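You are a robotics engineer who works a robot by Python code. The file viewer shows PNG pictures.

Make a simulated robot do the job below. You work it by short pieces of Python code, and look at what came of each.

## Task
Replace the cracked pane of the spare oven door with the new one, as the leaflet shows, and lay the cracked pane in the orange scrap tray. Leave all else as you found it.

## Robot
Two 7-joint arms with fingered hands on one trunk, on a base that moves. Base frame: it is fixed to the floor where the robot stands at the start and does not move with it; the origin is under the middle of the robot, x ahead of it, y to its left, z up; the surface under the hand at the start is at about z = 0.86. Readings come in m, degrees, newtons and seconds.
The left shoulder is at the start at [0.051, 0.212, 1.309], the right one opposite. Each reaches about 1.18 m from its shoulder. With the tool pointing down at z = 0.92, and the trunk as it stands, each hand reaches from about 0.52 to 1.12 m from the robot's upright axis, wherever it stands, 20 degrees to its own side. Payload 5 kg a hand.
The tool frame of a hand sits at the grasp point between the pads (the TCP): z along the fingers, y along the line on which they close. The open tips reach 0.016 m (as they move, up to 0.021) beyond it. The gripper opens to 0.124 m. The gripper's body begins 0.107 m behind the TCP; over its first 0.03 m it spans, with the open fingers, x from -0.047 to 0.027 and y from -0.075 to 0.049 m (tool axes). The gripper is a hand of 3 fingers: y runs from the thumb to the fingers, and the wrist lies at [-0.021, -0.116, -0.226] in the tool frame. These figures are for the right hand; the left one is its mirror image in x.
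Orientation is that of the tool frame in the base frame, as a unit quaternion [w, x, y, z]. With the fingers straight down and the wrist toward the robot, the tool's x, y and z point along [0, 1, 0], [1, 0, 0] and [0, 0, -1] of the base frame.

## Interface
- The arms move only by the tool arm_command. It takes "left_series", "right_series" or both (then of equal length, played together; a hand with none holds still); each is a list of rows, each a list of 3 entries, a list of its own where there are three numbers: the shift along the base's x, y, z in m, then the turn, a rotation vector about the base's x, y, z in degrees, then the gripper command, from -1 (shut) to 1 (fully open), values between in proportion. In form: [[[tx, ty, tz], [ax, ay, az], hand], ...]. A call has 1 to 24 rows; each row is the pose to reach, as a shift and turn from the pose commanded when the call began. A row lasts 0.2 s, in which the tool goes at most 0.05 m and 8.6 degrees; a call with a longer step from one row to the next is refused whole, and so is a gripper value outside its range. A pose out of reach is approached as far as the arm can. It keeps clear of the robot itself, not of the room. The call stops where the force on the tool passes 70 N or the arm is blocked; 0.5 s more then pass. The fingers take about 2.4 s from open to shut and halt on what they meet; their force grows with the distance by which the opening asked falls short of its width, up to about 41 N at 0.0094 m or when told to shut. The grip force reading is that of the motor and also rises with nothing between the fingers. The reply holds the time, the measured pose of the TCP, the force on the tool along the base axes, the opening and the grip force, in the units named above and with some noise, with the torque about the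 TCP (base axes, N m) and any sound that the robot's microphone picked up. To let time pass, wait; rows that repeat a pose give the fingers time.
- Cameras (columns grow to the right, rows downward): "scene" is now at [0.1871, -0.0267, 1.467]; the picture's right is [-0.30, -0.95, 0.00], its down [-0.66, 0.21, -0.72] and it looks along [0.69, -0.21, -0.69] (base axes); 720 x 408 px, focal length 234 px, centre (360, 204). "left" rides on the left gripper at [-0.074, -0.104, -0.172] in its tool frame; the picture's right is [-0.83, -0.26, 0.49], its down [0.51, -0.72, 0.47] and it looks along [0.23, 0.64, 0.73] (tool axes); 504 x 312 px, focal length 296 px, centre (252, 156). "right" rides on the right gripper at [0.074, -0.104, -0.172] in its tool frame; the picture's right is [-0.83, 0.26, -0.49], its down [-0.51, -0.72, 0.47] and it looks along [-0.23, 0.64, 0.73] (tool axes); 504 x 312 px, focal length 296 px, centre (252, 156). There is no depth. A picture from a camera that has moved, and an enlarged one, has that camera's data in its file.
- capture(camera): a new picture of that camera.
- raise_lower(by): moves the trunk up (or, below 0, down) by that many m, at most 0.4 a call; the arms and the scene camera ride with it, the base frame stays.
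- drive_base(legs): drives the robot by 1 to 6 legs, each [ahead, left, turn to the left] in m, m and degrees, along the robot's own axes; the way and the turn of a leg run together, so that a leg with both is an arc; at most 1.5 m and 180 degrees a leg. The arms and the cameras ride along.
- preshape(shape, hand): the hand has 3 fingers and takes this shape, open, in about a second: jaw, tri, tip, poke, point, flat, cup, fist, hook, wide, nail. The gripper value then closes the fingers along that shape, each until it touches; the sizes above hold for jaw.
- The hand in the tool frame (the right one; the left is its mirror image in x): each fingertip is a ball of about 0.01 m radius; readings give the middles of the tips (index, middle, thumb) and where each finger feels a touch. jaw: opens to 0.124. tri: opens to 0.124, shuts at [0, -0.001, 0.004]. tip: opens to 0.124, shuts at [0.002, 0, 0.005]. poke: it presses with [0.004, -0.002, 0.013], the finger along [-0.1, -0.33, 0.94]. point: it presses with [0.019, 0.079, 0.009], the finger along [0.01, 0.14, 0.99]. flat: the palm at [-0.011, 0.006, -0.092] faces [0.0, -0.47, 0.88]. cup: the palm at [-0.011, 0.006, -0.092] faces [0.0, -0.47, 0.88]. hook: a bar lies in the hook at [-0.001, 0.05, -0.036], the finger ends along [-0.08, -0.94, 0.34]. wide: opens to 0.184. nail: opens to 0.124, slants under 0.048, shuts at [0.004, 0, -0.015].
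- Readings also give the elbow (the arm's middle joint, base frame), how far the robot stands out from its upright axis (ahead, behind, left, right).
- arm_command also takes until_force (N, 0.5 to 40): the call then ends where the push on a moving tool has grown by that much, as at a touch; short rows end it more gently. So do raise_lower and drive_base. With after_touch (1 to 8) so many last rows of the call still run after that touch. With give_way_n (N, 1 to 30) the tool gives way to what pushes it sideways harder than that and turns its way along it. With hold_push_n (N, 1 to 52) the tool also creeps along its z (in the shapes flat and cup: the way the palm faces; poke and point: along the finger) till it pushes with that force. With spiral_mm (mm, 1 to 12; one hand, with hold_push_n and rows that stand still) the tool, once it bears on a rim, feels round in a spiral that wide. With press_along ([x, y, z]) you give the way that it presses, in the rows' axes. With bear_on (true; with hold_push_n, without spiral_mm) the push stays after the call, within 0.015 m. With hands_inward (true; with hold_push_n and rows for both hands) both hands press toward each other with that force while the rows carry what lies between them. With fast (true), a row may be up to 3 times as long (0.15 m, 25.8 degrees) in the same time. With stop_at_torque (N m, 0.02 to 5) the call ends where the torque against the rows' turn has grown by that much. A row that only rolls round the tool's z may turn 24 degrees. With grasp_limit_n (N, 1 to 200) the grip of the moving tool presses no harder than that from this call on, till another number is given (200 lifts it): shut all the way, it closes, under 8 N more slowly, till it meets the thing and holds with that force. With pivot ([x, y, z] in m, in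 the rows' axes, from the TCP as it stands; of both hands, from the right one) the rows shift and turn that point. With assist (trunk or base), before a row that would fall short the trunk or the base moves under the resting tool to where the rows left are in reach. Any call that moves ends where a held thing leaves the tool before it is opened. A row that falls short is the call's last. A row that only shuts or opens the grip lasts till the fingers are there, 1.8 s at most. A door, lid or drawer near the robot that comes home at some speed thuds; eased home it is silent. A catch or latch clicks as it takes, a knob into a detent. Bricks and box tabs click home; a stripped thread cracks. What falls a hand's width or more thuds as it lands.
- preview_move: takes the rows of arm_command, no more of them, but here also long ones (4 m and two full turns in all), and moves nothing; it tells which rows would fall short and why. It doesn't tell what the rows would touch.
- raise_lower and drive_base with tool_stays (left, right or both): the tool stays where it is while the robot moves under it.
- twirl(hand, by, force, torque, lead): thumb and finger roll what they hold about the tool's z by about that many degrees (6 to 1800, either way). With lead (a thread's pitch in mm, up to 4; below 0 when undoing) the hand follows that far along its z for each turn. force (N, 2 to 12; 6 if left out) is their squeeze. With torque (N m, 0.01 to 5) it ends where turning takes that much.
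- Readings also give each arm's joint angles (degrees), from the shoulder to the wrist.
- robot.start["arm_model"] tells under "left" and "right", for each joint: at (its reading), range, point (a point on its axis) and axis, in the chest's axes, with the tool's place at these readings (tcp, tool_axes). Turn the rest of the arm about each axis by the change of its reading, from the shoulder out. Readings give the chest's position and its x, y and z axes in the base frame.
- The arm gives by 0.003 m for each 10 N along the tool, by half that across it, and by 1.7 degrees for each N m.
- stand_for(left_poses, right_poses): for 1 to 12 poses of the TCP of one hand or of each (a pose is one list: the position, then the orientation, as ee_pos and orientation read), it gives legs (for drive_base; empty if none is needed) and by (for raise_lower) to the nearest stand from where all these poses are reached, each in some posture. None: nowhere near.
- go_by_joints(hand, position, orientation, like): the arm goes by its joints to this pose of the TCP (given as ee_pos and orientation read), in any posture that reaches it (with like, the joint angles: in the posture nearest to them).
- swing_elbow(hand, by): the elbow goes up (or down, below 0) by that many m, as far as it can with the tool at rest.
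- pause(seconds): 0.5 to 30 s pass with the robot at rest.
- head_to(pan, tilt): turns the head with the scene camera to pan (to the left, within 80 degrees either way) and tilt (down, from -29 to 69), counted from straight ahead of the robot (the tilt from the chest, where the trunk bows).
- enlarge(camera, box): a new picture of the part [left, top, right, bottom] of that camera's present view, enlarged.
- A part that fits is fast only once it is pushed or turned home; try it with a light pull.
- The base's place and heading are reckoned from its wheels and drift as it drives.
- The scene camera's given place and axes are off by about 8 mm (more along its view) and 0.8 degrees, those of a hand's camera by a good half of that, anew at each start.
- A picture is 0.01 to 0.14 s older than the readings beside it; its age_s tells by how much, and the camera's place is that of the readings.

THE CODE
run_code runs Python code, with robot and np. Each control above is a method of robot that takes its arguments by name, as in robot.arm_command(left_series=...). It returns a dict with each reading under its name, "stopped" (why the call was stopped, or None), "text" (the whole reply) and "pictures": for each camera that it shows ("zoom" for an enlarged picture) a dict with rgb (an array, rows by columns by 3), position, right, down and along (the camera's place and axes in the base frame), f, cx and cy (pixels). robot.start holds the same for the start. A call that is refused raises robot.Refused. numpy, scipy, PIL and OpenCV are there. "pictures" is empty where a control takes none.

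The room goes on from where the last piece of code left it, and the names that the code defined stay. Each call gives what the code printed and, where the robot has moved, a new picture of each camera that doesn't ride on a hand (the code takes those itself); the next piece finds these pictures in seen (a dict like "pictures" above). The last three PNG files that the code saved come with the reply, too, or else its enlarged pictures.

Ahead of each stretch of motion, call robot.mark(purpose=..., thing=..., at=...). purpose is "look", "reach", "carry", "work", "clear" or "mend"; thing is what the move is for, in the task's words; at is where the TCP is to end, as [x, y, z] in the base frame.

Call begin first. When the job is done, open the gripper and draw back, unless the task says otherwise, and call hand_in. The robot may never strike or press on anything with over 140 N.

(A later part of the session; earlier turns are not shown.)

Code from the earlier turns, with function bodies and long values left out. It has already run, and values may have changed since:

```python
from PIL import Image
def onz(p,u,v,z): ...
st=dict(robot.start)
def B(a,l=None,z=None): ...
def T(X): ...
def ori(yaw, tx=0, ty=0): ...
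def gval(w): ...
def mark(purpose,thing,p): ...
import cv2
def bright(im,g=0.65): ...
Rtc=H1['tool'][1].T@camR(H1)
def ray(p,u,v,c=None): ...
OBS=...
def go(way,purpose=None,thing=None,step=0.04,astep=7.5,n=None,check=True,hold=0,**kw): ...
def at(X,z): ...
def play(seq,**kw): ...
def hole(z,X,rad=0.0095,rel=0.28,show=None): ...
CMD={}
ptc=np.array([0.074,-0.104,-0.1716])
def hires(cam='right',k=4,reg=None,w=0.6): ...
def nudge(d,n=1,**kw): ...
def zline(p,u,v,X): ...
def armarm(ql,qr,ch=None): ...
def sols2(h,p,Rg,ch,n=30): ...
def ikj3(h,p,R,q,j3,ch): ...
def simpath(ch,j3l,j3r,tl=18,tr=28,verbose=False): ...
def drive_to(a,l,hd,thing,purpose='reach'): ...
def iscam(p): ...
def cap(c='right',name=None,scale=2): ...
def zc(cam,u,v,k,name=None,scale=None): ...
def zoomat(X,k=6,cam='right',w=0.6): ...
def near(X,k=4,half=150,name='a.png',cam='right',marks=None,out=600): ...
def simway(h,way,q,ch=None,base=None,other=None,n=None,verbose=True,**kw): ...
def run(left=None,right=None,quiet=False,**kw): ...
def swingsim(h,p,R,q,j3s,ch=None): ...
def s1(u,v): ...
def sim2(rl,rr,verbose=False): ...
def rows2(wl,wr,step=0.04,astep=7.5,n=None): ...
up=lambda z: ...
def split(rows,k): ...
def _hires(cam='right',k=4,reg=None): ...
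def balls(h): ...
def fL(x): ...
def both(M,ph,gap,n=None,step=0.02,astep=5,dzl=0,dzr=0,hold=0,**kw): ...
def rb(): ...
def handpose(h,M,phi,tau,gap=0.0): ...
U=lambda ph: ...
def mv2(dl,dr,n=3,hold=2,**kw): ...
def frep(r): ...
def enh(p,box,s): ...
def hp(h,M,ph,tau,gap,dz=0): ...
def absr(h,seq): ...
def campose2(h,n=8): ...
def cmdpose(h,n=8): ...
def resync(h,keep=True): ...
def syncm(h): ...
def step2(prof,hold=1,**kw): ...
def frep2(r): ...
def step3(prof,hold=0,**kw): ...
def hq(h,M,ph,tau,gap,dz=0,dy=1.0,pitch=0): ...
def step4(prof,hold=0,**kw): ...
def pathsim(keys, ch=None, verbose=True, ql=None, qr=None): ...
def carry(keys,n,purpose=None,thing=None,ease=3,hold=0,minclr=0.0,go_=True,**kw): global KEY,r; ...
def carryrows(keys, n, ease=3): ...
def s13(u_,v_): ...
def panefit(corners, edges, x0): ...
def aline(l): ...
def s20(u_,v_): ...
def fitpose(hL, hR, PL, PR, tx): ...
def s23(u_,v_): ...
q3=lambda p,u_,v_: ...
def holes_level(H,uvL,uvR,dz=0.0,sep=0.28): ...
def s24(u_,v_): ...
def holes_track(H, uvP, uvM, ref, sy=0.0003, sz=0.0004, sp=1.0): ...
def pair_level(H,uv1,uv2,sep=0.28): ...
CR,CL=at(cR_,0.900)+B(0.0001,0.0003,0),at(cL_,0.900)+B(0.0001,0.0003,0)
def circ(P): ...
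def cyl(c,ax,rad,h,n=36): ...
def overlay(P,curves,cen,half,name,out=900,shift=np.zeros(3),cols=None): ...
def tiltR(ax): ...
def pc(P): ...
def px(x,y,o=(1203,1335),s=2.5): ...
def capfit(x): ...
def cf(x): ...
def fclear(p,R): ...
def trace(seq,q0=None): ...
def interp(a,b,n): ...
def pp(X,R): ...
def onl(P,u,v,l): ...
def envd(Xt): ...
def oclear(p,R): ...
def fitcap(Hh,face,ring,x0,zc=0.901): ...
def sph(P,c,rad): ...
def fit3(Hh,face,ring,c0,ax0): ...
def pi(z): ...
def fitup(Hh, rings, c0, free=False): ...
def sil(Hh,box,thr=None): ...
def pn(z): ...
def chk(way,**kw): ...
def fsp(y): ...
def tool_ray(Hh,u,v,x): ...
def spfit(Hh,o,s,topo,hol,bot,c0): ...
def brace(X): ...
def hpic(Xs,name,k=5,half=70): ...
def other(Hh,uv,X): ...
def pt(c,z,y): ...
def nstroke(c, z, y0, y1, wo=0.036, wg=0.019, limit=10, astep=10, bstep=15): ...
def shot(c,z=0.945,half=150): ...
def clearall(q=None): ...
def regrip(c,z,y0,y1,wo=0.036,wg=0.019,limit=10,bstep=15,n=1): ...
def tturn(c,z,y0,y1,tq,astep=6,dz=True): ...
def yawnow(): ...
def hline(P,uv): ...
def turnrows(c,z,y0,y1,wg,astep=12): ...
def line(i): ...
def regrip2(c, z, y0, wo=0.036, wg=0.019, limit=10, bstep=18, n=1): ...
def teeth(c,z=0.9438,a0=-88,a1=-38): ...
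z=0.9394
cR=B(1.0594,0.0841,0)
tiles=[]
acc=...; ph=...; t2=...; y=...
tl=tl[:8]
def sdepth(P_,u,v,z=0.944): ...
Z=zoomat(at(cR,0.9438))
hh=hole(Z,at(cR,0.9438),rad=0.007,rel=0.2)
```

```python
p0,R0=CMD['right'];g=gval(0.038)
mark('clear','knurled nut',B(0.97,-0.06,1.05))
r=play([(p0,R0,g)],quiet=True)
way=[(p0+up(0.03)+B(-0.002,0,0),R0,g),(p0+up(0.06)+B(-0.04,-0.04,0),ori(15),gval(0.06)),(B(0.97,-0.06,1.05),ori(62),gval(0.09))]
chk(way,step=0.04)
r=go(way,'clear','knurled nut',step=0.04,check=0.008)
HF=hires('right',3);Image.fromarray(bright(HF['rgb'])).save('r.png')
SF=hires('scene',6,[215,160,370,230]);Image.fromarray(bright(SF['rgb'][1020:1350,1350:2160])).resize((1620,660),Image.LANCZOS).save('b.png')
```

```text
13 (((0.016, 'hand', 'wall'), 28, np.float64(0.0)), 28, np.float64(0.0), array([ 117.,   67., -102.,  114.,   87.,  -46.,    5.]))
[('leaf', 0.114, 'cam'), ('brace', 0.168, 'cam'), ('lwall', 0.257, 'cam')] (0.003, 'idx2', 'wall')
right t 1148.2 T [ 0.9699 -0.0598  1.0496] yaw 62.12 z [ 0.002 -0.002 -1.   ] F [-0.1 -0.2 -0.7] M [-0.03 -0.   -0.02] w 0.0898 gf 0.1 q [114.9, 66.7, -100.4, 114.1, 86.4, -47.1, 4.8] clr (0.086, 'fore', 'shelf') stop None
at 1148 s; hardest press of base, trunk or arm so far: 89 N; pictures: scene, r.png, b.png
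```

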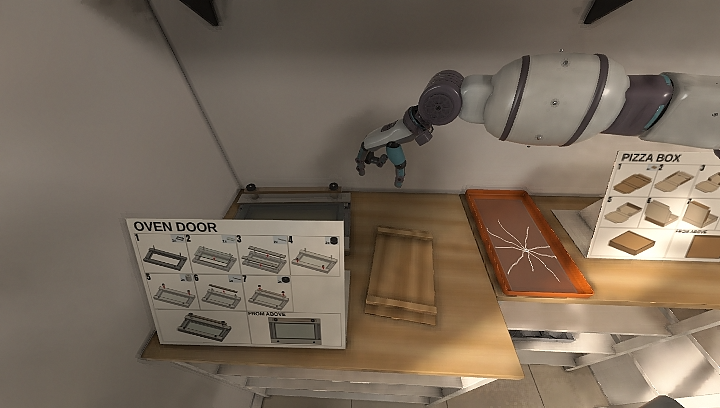

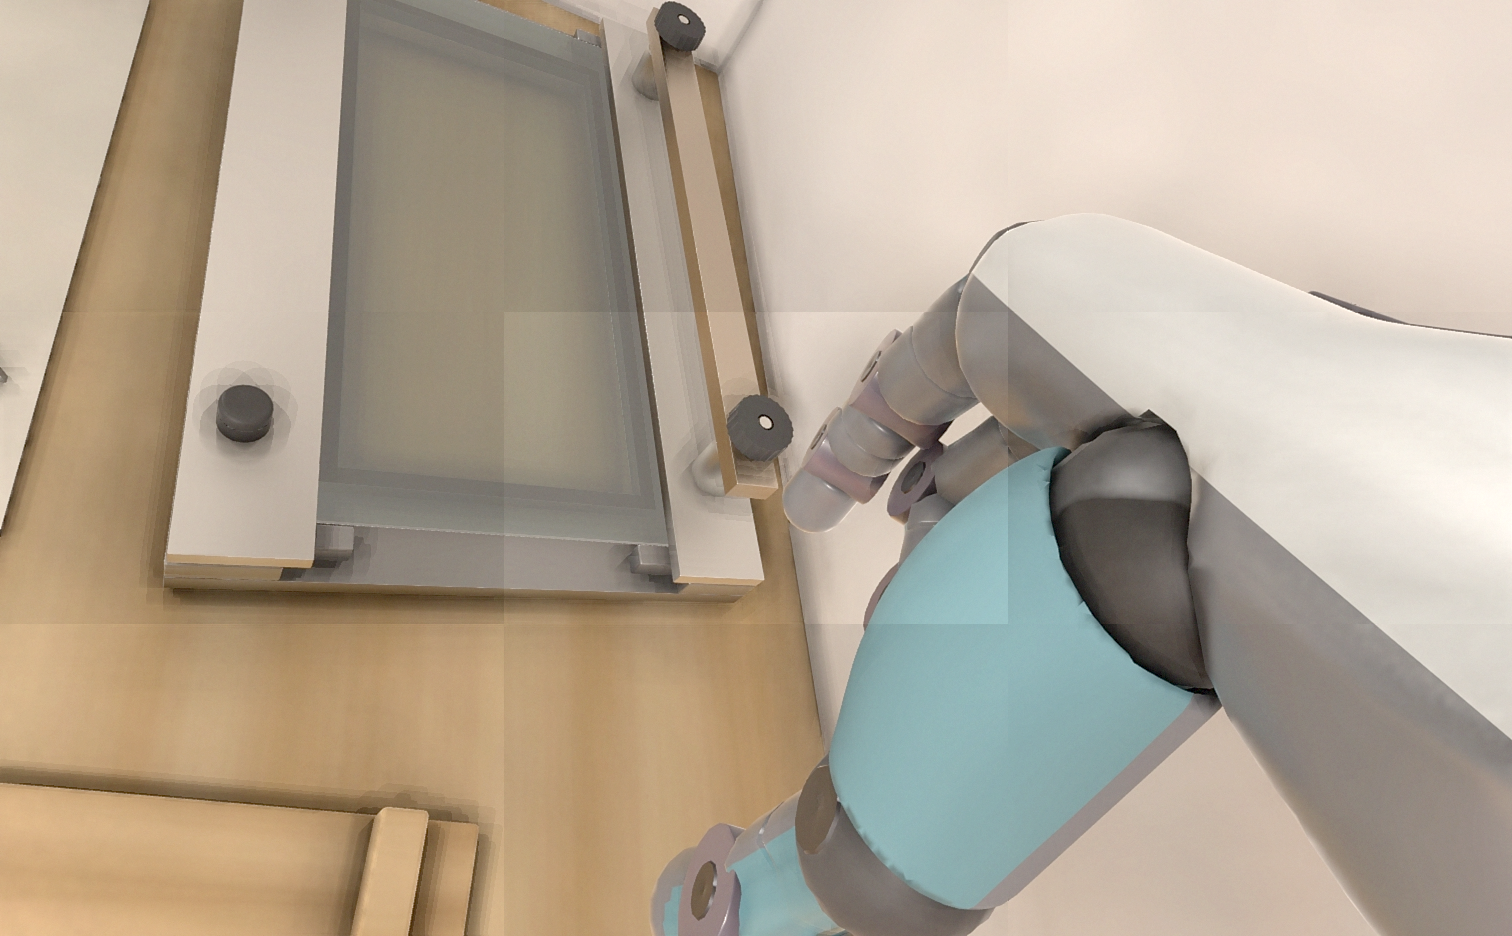

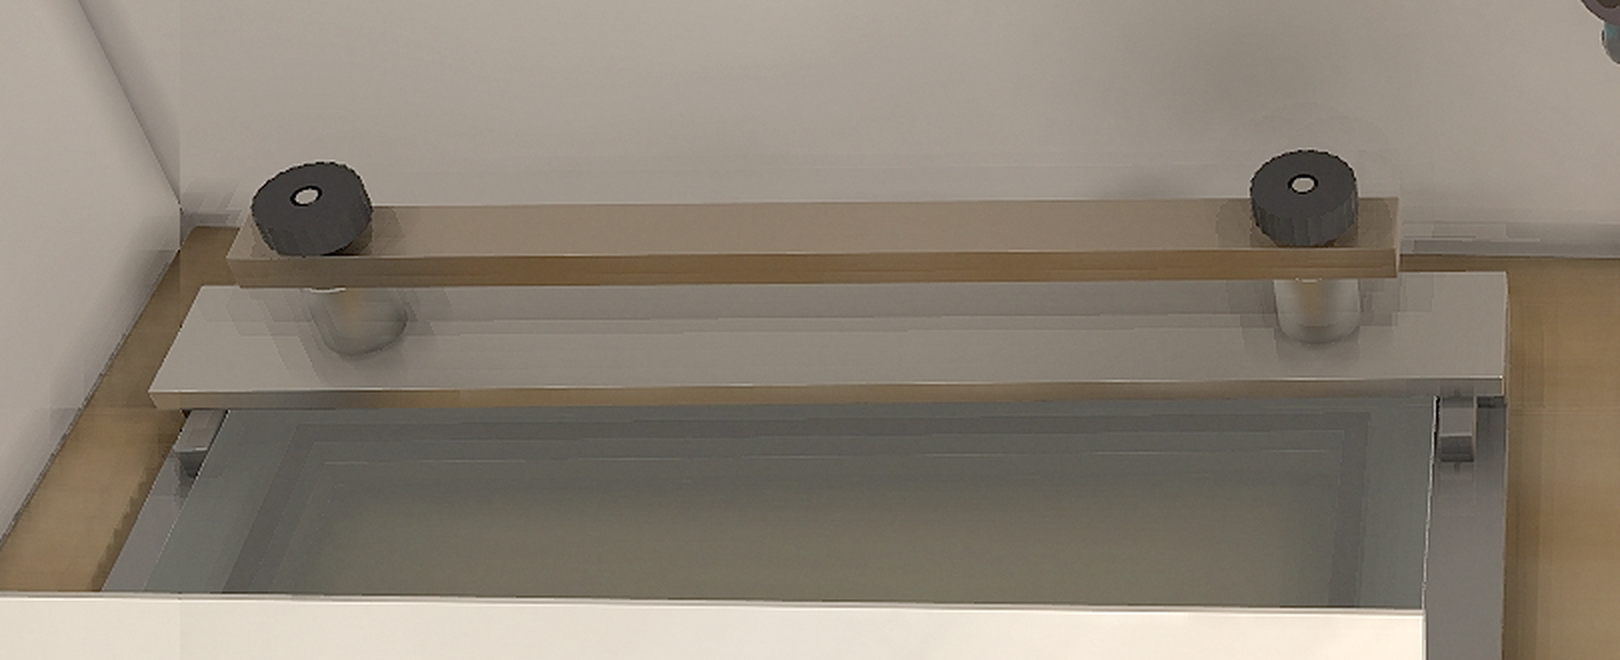

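```python
def uv3(p,R,X):
    o=p+R@ptc;d=(R@Rtc).T@(X-o);return np.round(3*np.array([252+296*d[0]/d[2],156+296*d[1]/d[2]]))
pe=B(0.88,-0.2,1.04)
for y in (85,95,105): print(y,uv3(pe,ori(y),at(CL,0.9)),uv3(pe,ori(y),at(CR,0.9)),T(pe+ori(y)@ptc))
way=[(pe,ori(95),1.0)]
chk(way)
r=go(way,'clear','oven door',step=0.035,check=0.02)
HG=hires('right',3);Image.fromarray(bright(HG['rgb'])).save('r.png')
near([at(CL,0.9),at(CR,0.9)],k=6,half=70,name='a.png',out=500,marks=[])
SG=hires('scene',3);Image.fromarray(bright(SG['rgb'][360:1150,330:2160])).save('b.png')
```

```text
85 [785.  21.] [700. 256.] [ 0.7972 -0.2972  1.2116]
95 [892.  99.] [777. 301.] [ 0.8153 -0.3101  1.2116]
105 [988. 181.] [847. 354.] [ 0.8354 -0.3196  1.2116]
6 (((0.089, 'fore', 'shelf'), 29, np.float64(0.0)), 27, np.float64(0.0), array([112.,  83., -98., 117., 116., -59., -52.]))
[('leaf', 0.195, 'idx3'), ('brace', 0.267, 'idx2'), ('lwall', 0.484, 'idx2')] (0.109, 'mid', 'wall')
right t 1150.1 T [ 0.8787 -0.2002  1.0415] yaw 94.97 z [ 0.    -0.004 -1.   ] F [ 0.4 -0.5  0.7] M [0.02 0.01 0.04] w 0.1113 gf 0.0 q [109.2, 83.1, -94.8, 116.9, 115.6, -59.4, -51.7] clr (0.119, 'fore', 'shelf') stop None
a.png origins [(1703, 130), (1479, 539)] scale 3.5714285714285716
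at 1155 s; hardest press of base, trunk or arm so far: 89 N; pictures: scene, r.png, a.png, b.png
```

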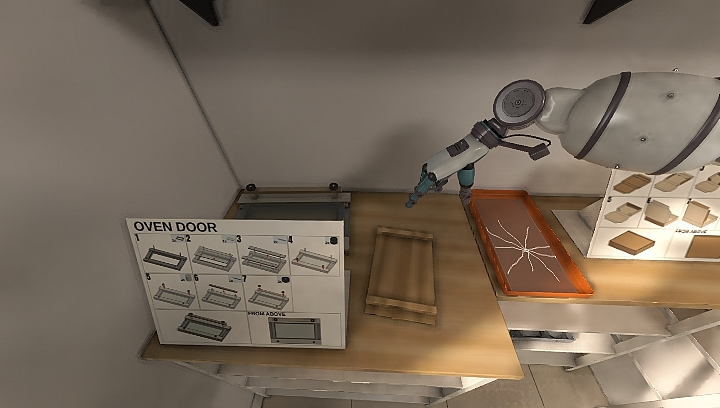

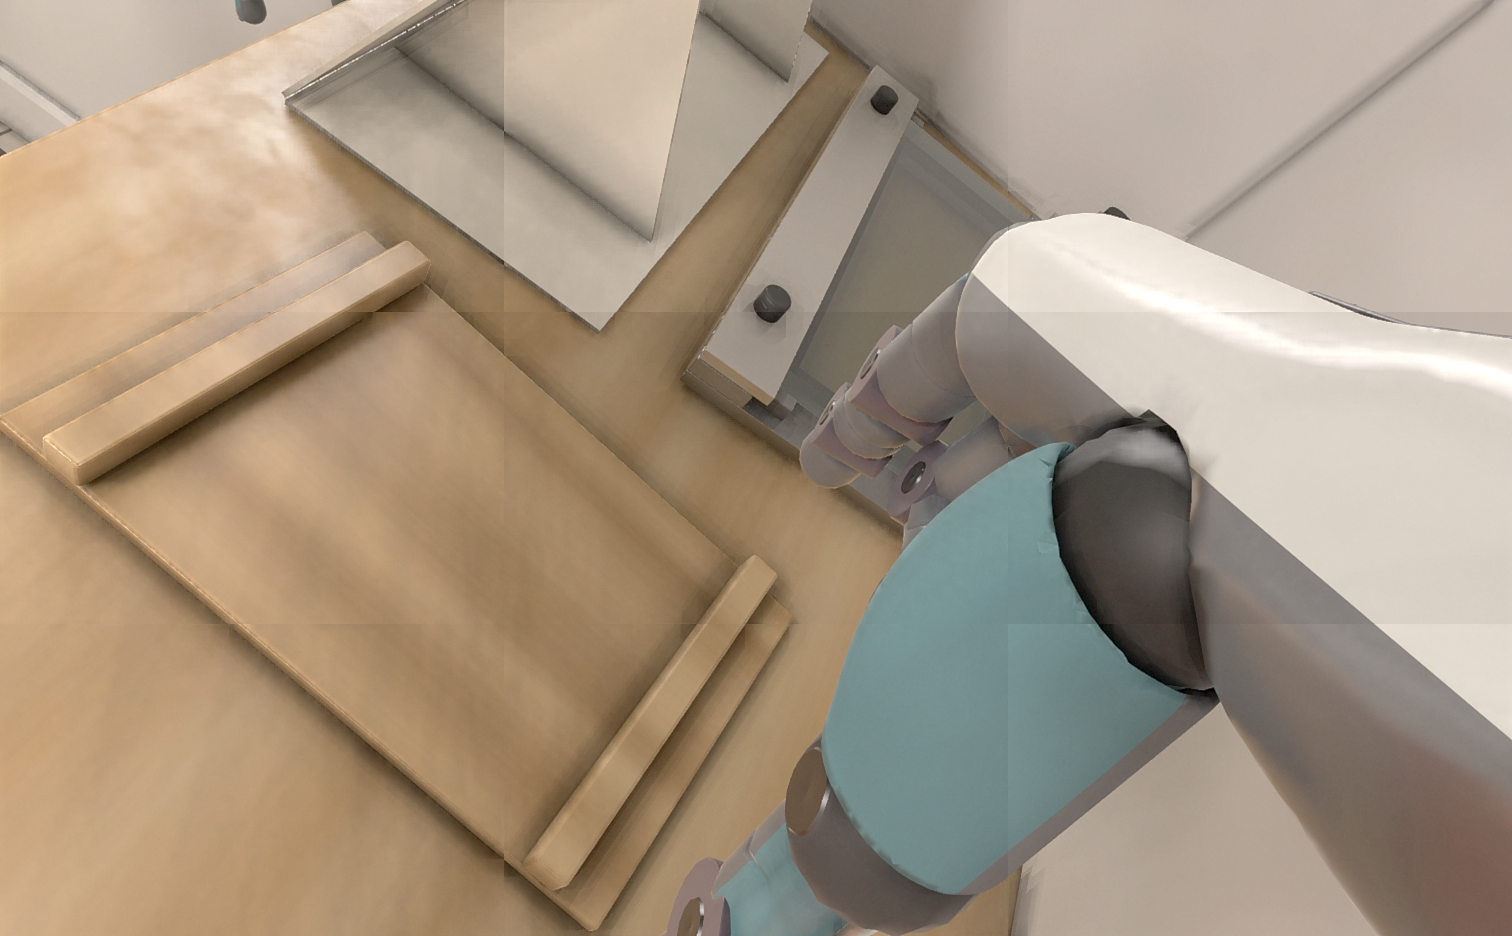

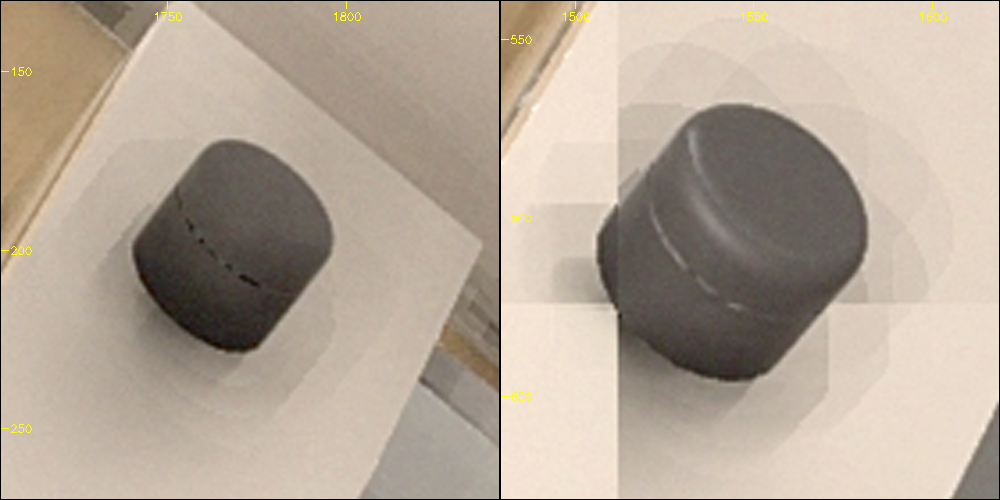

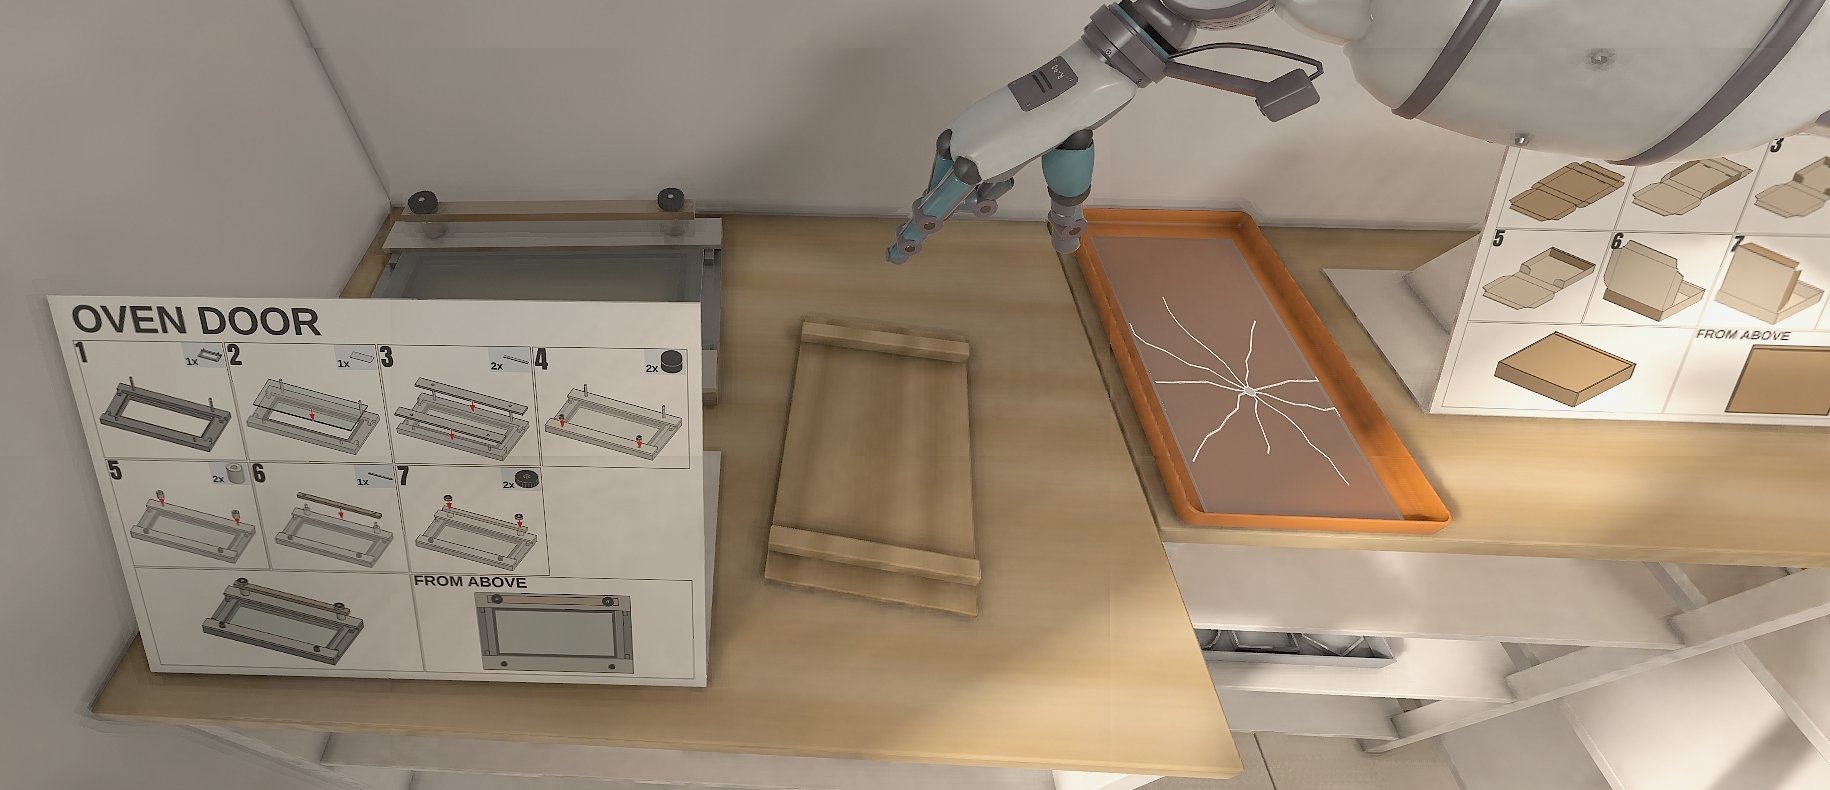

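Request:
hand_in()

```text
Handed in.
```

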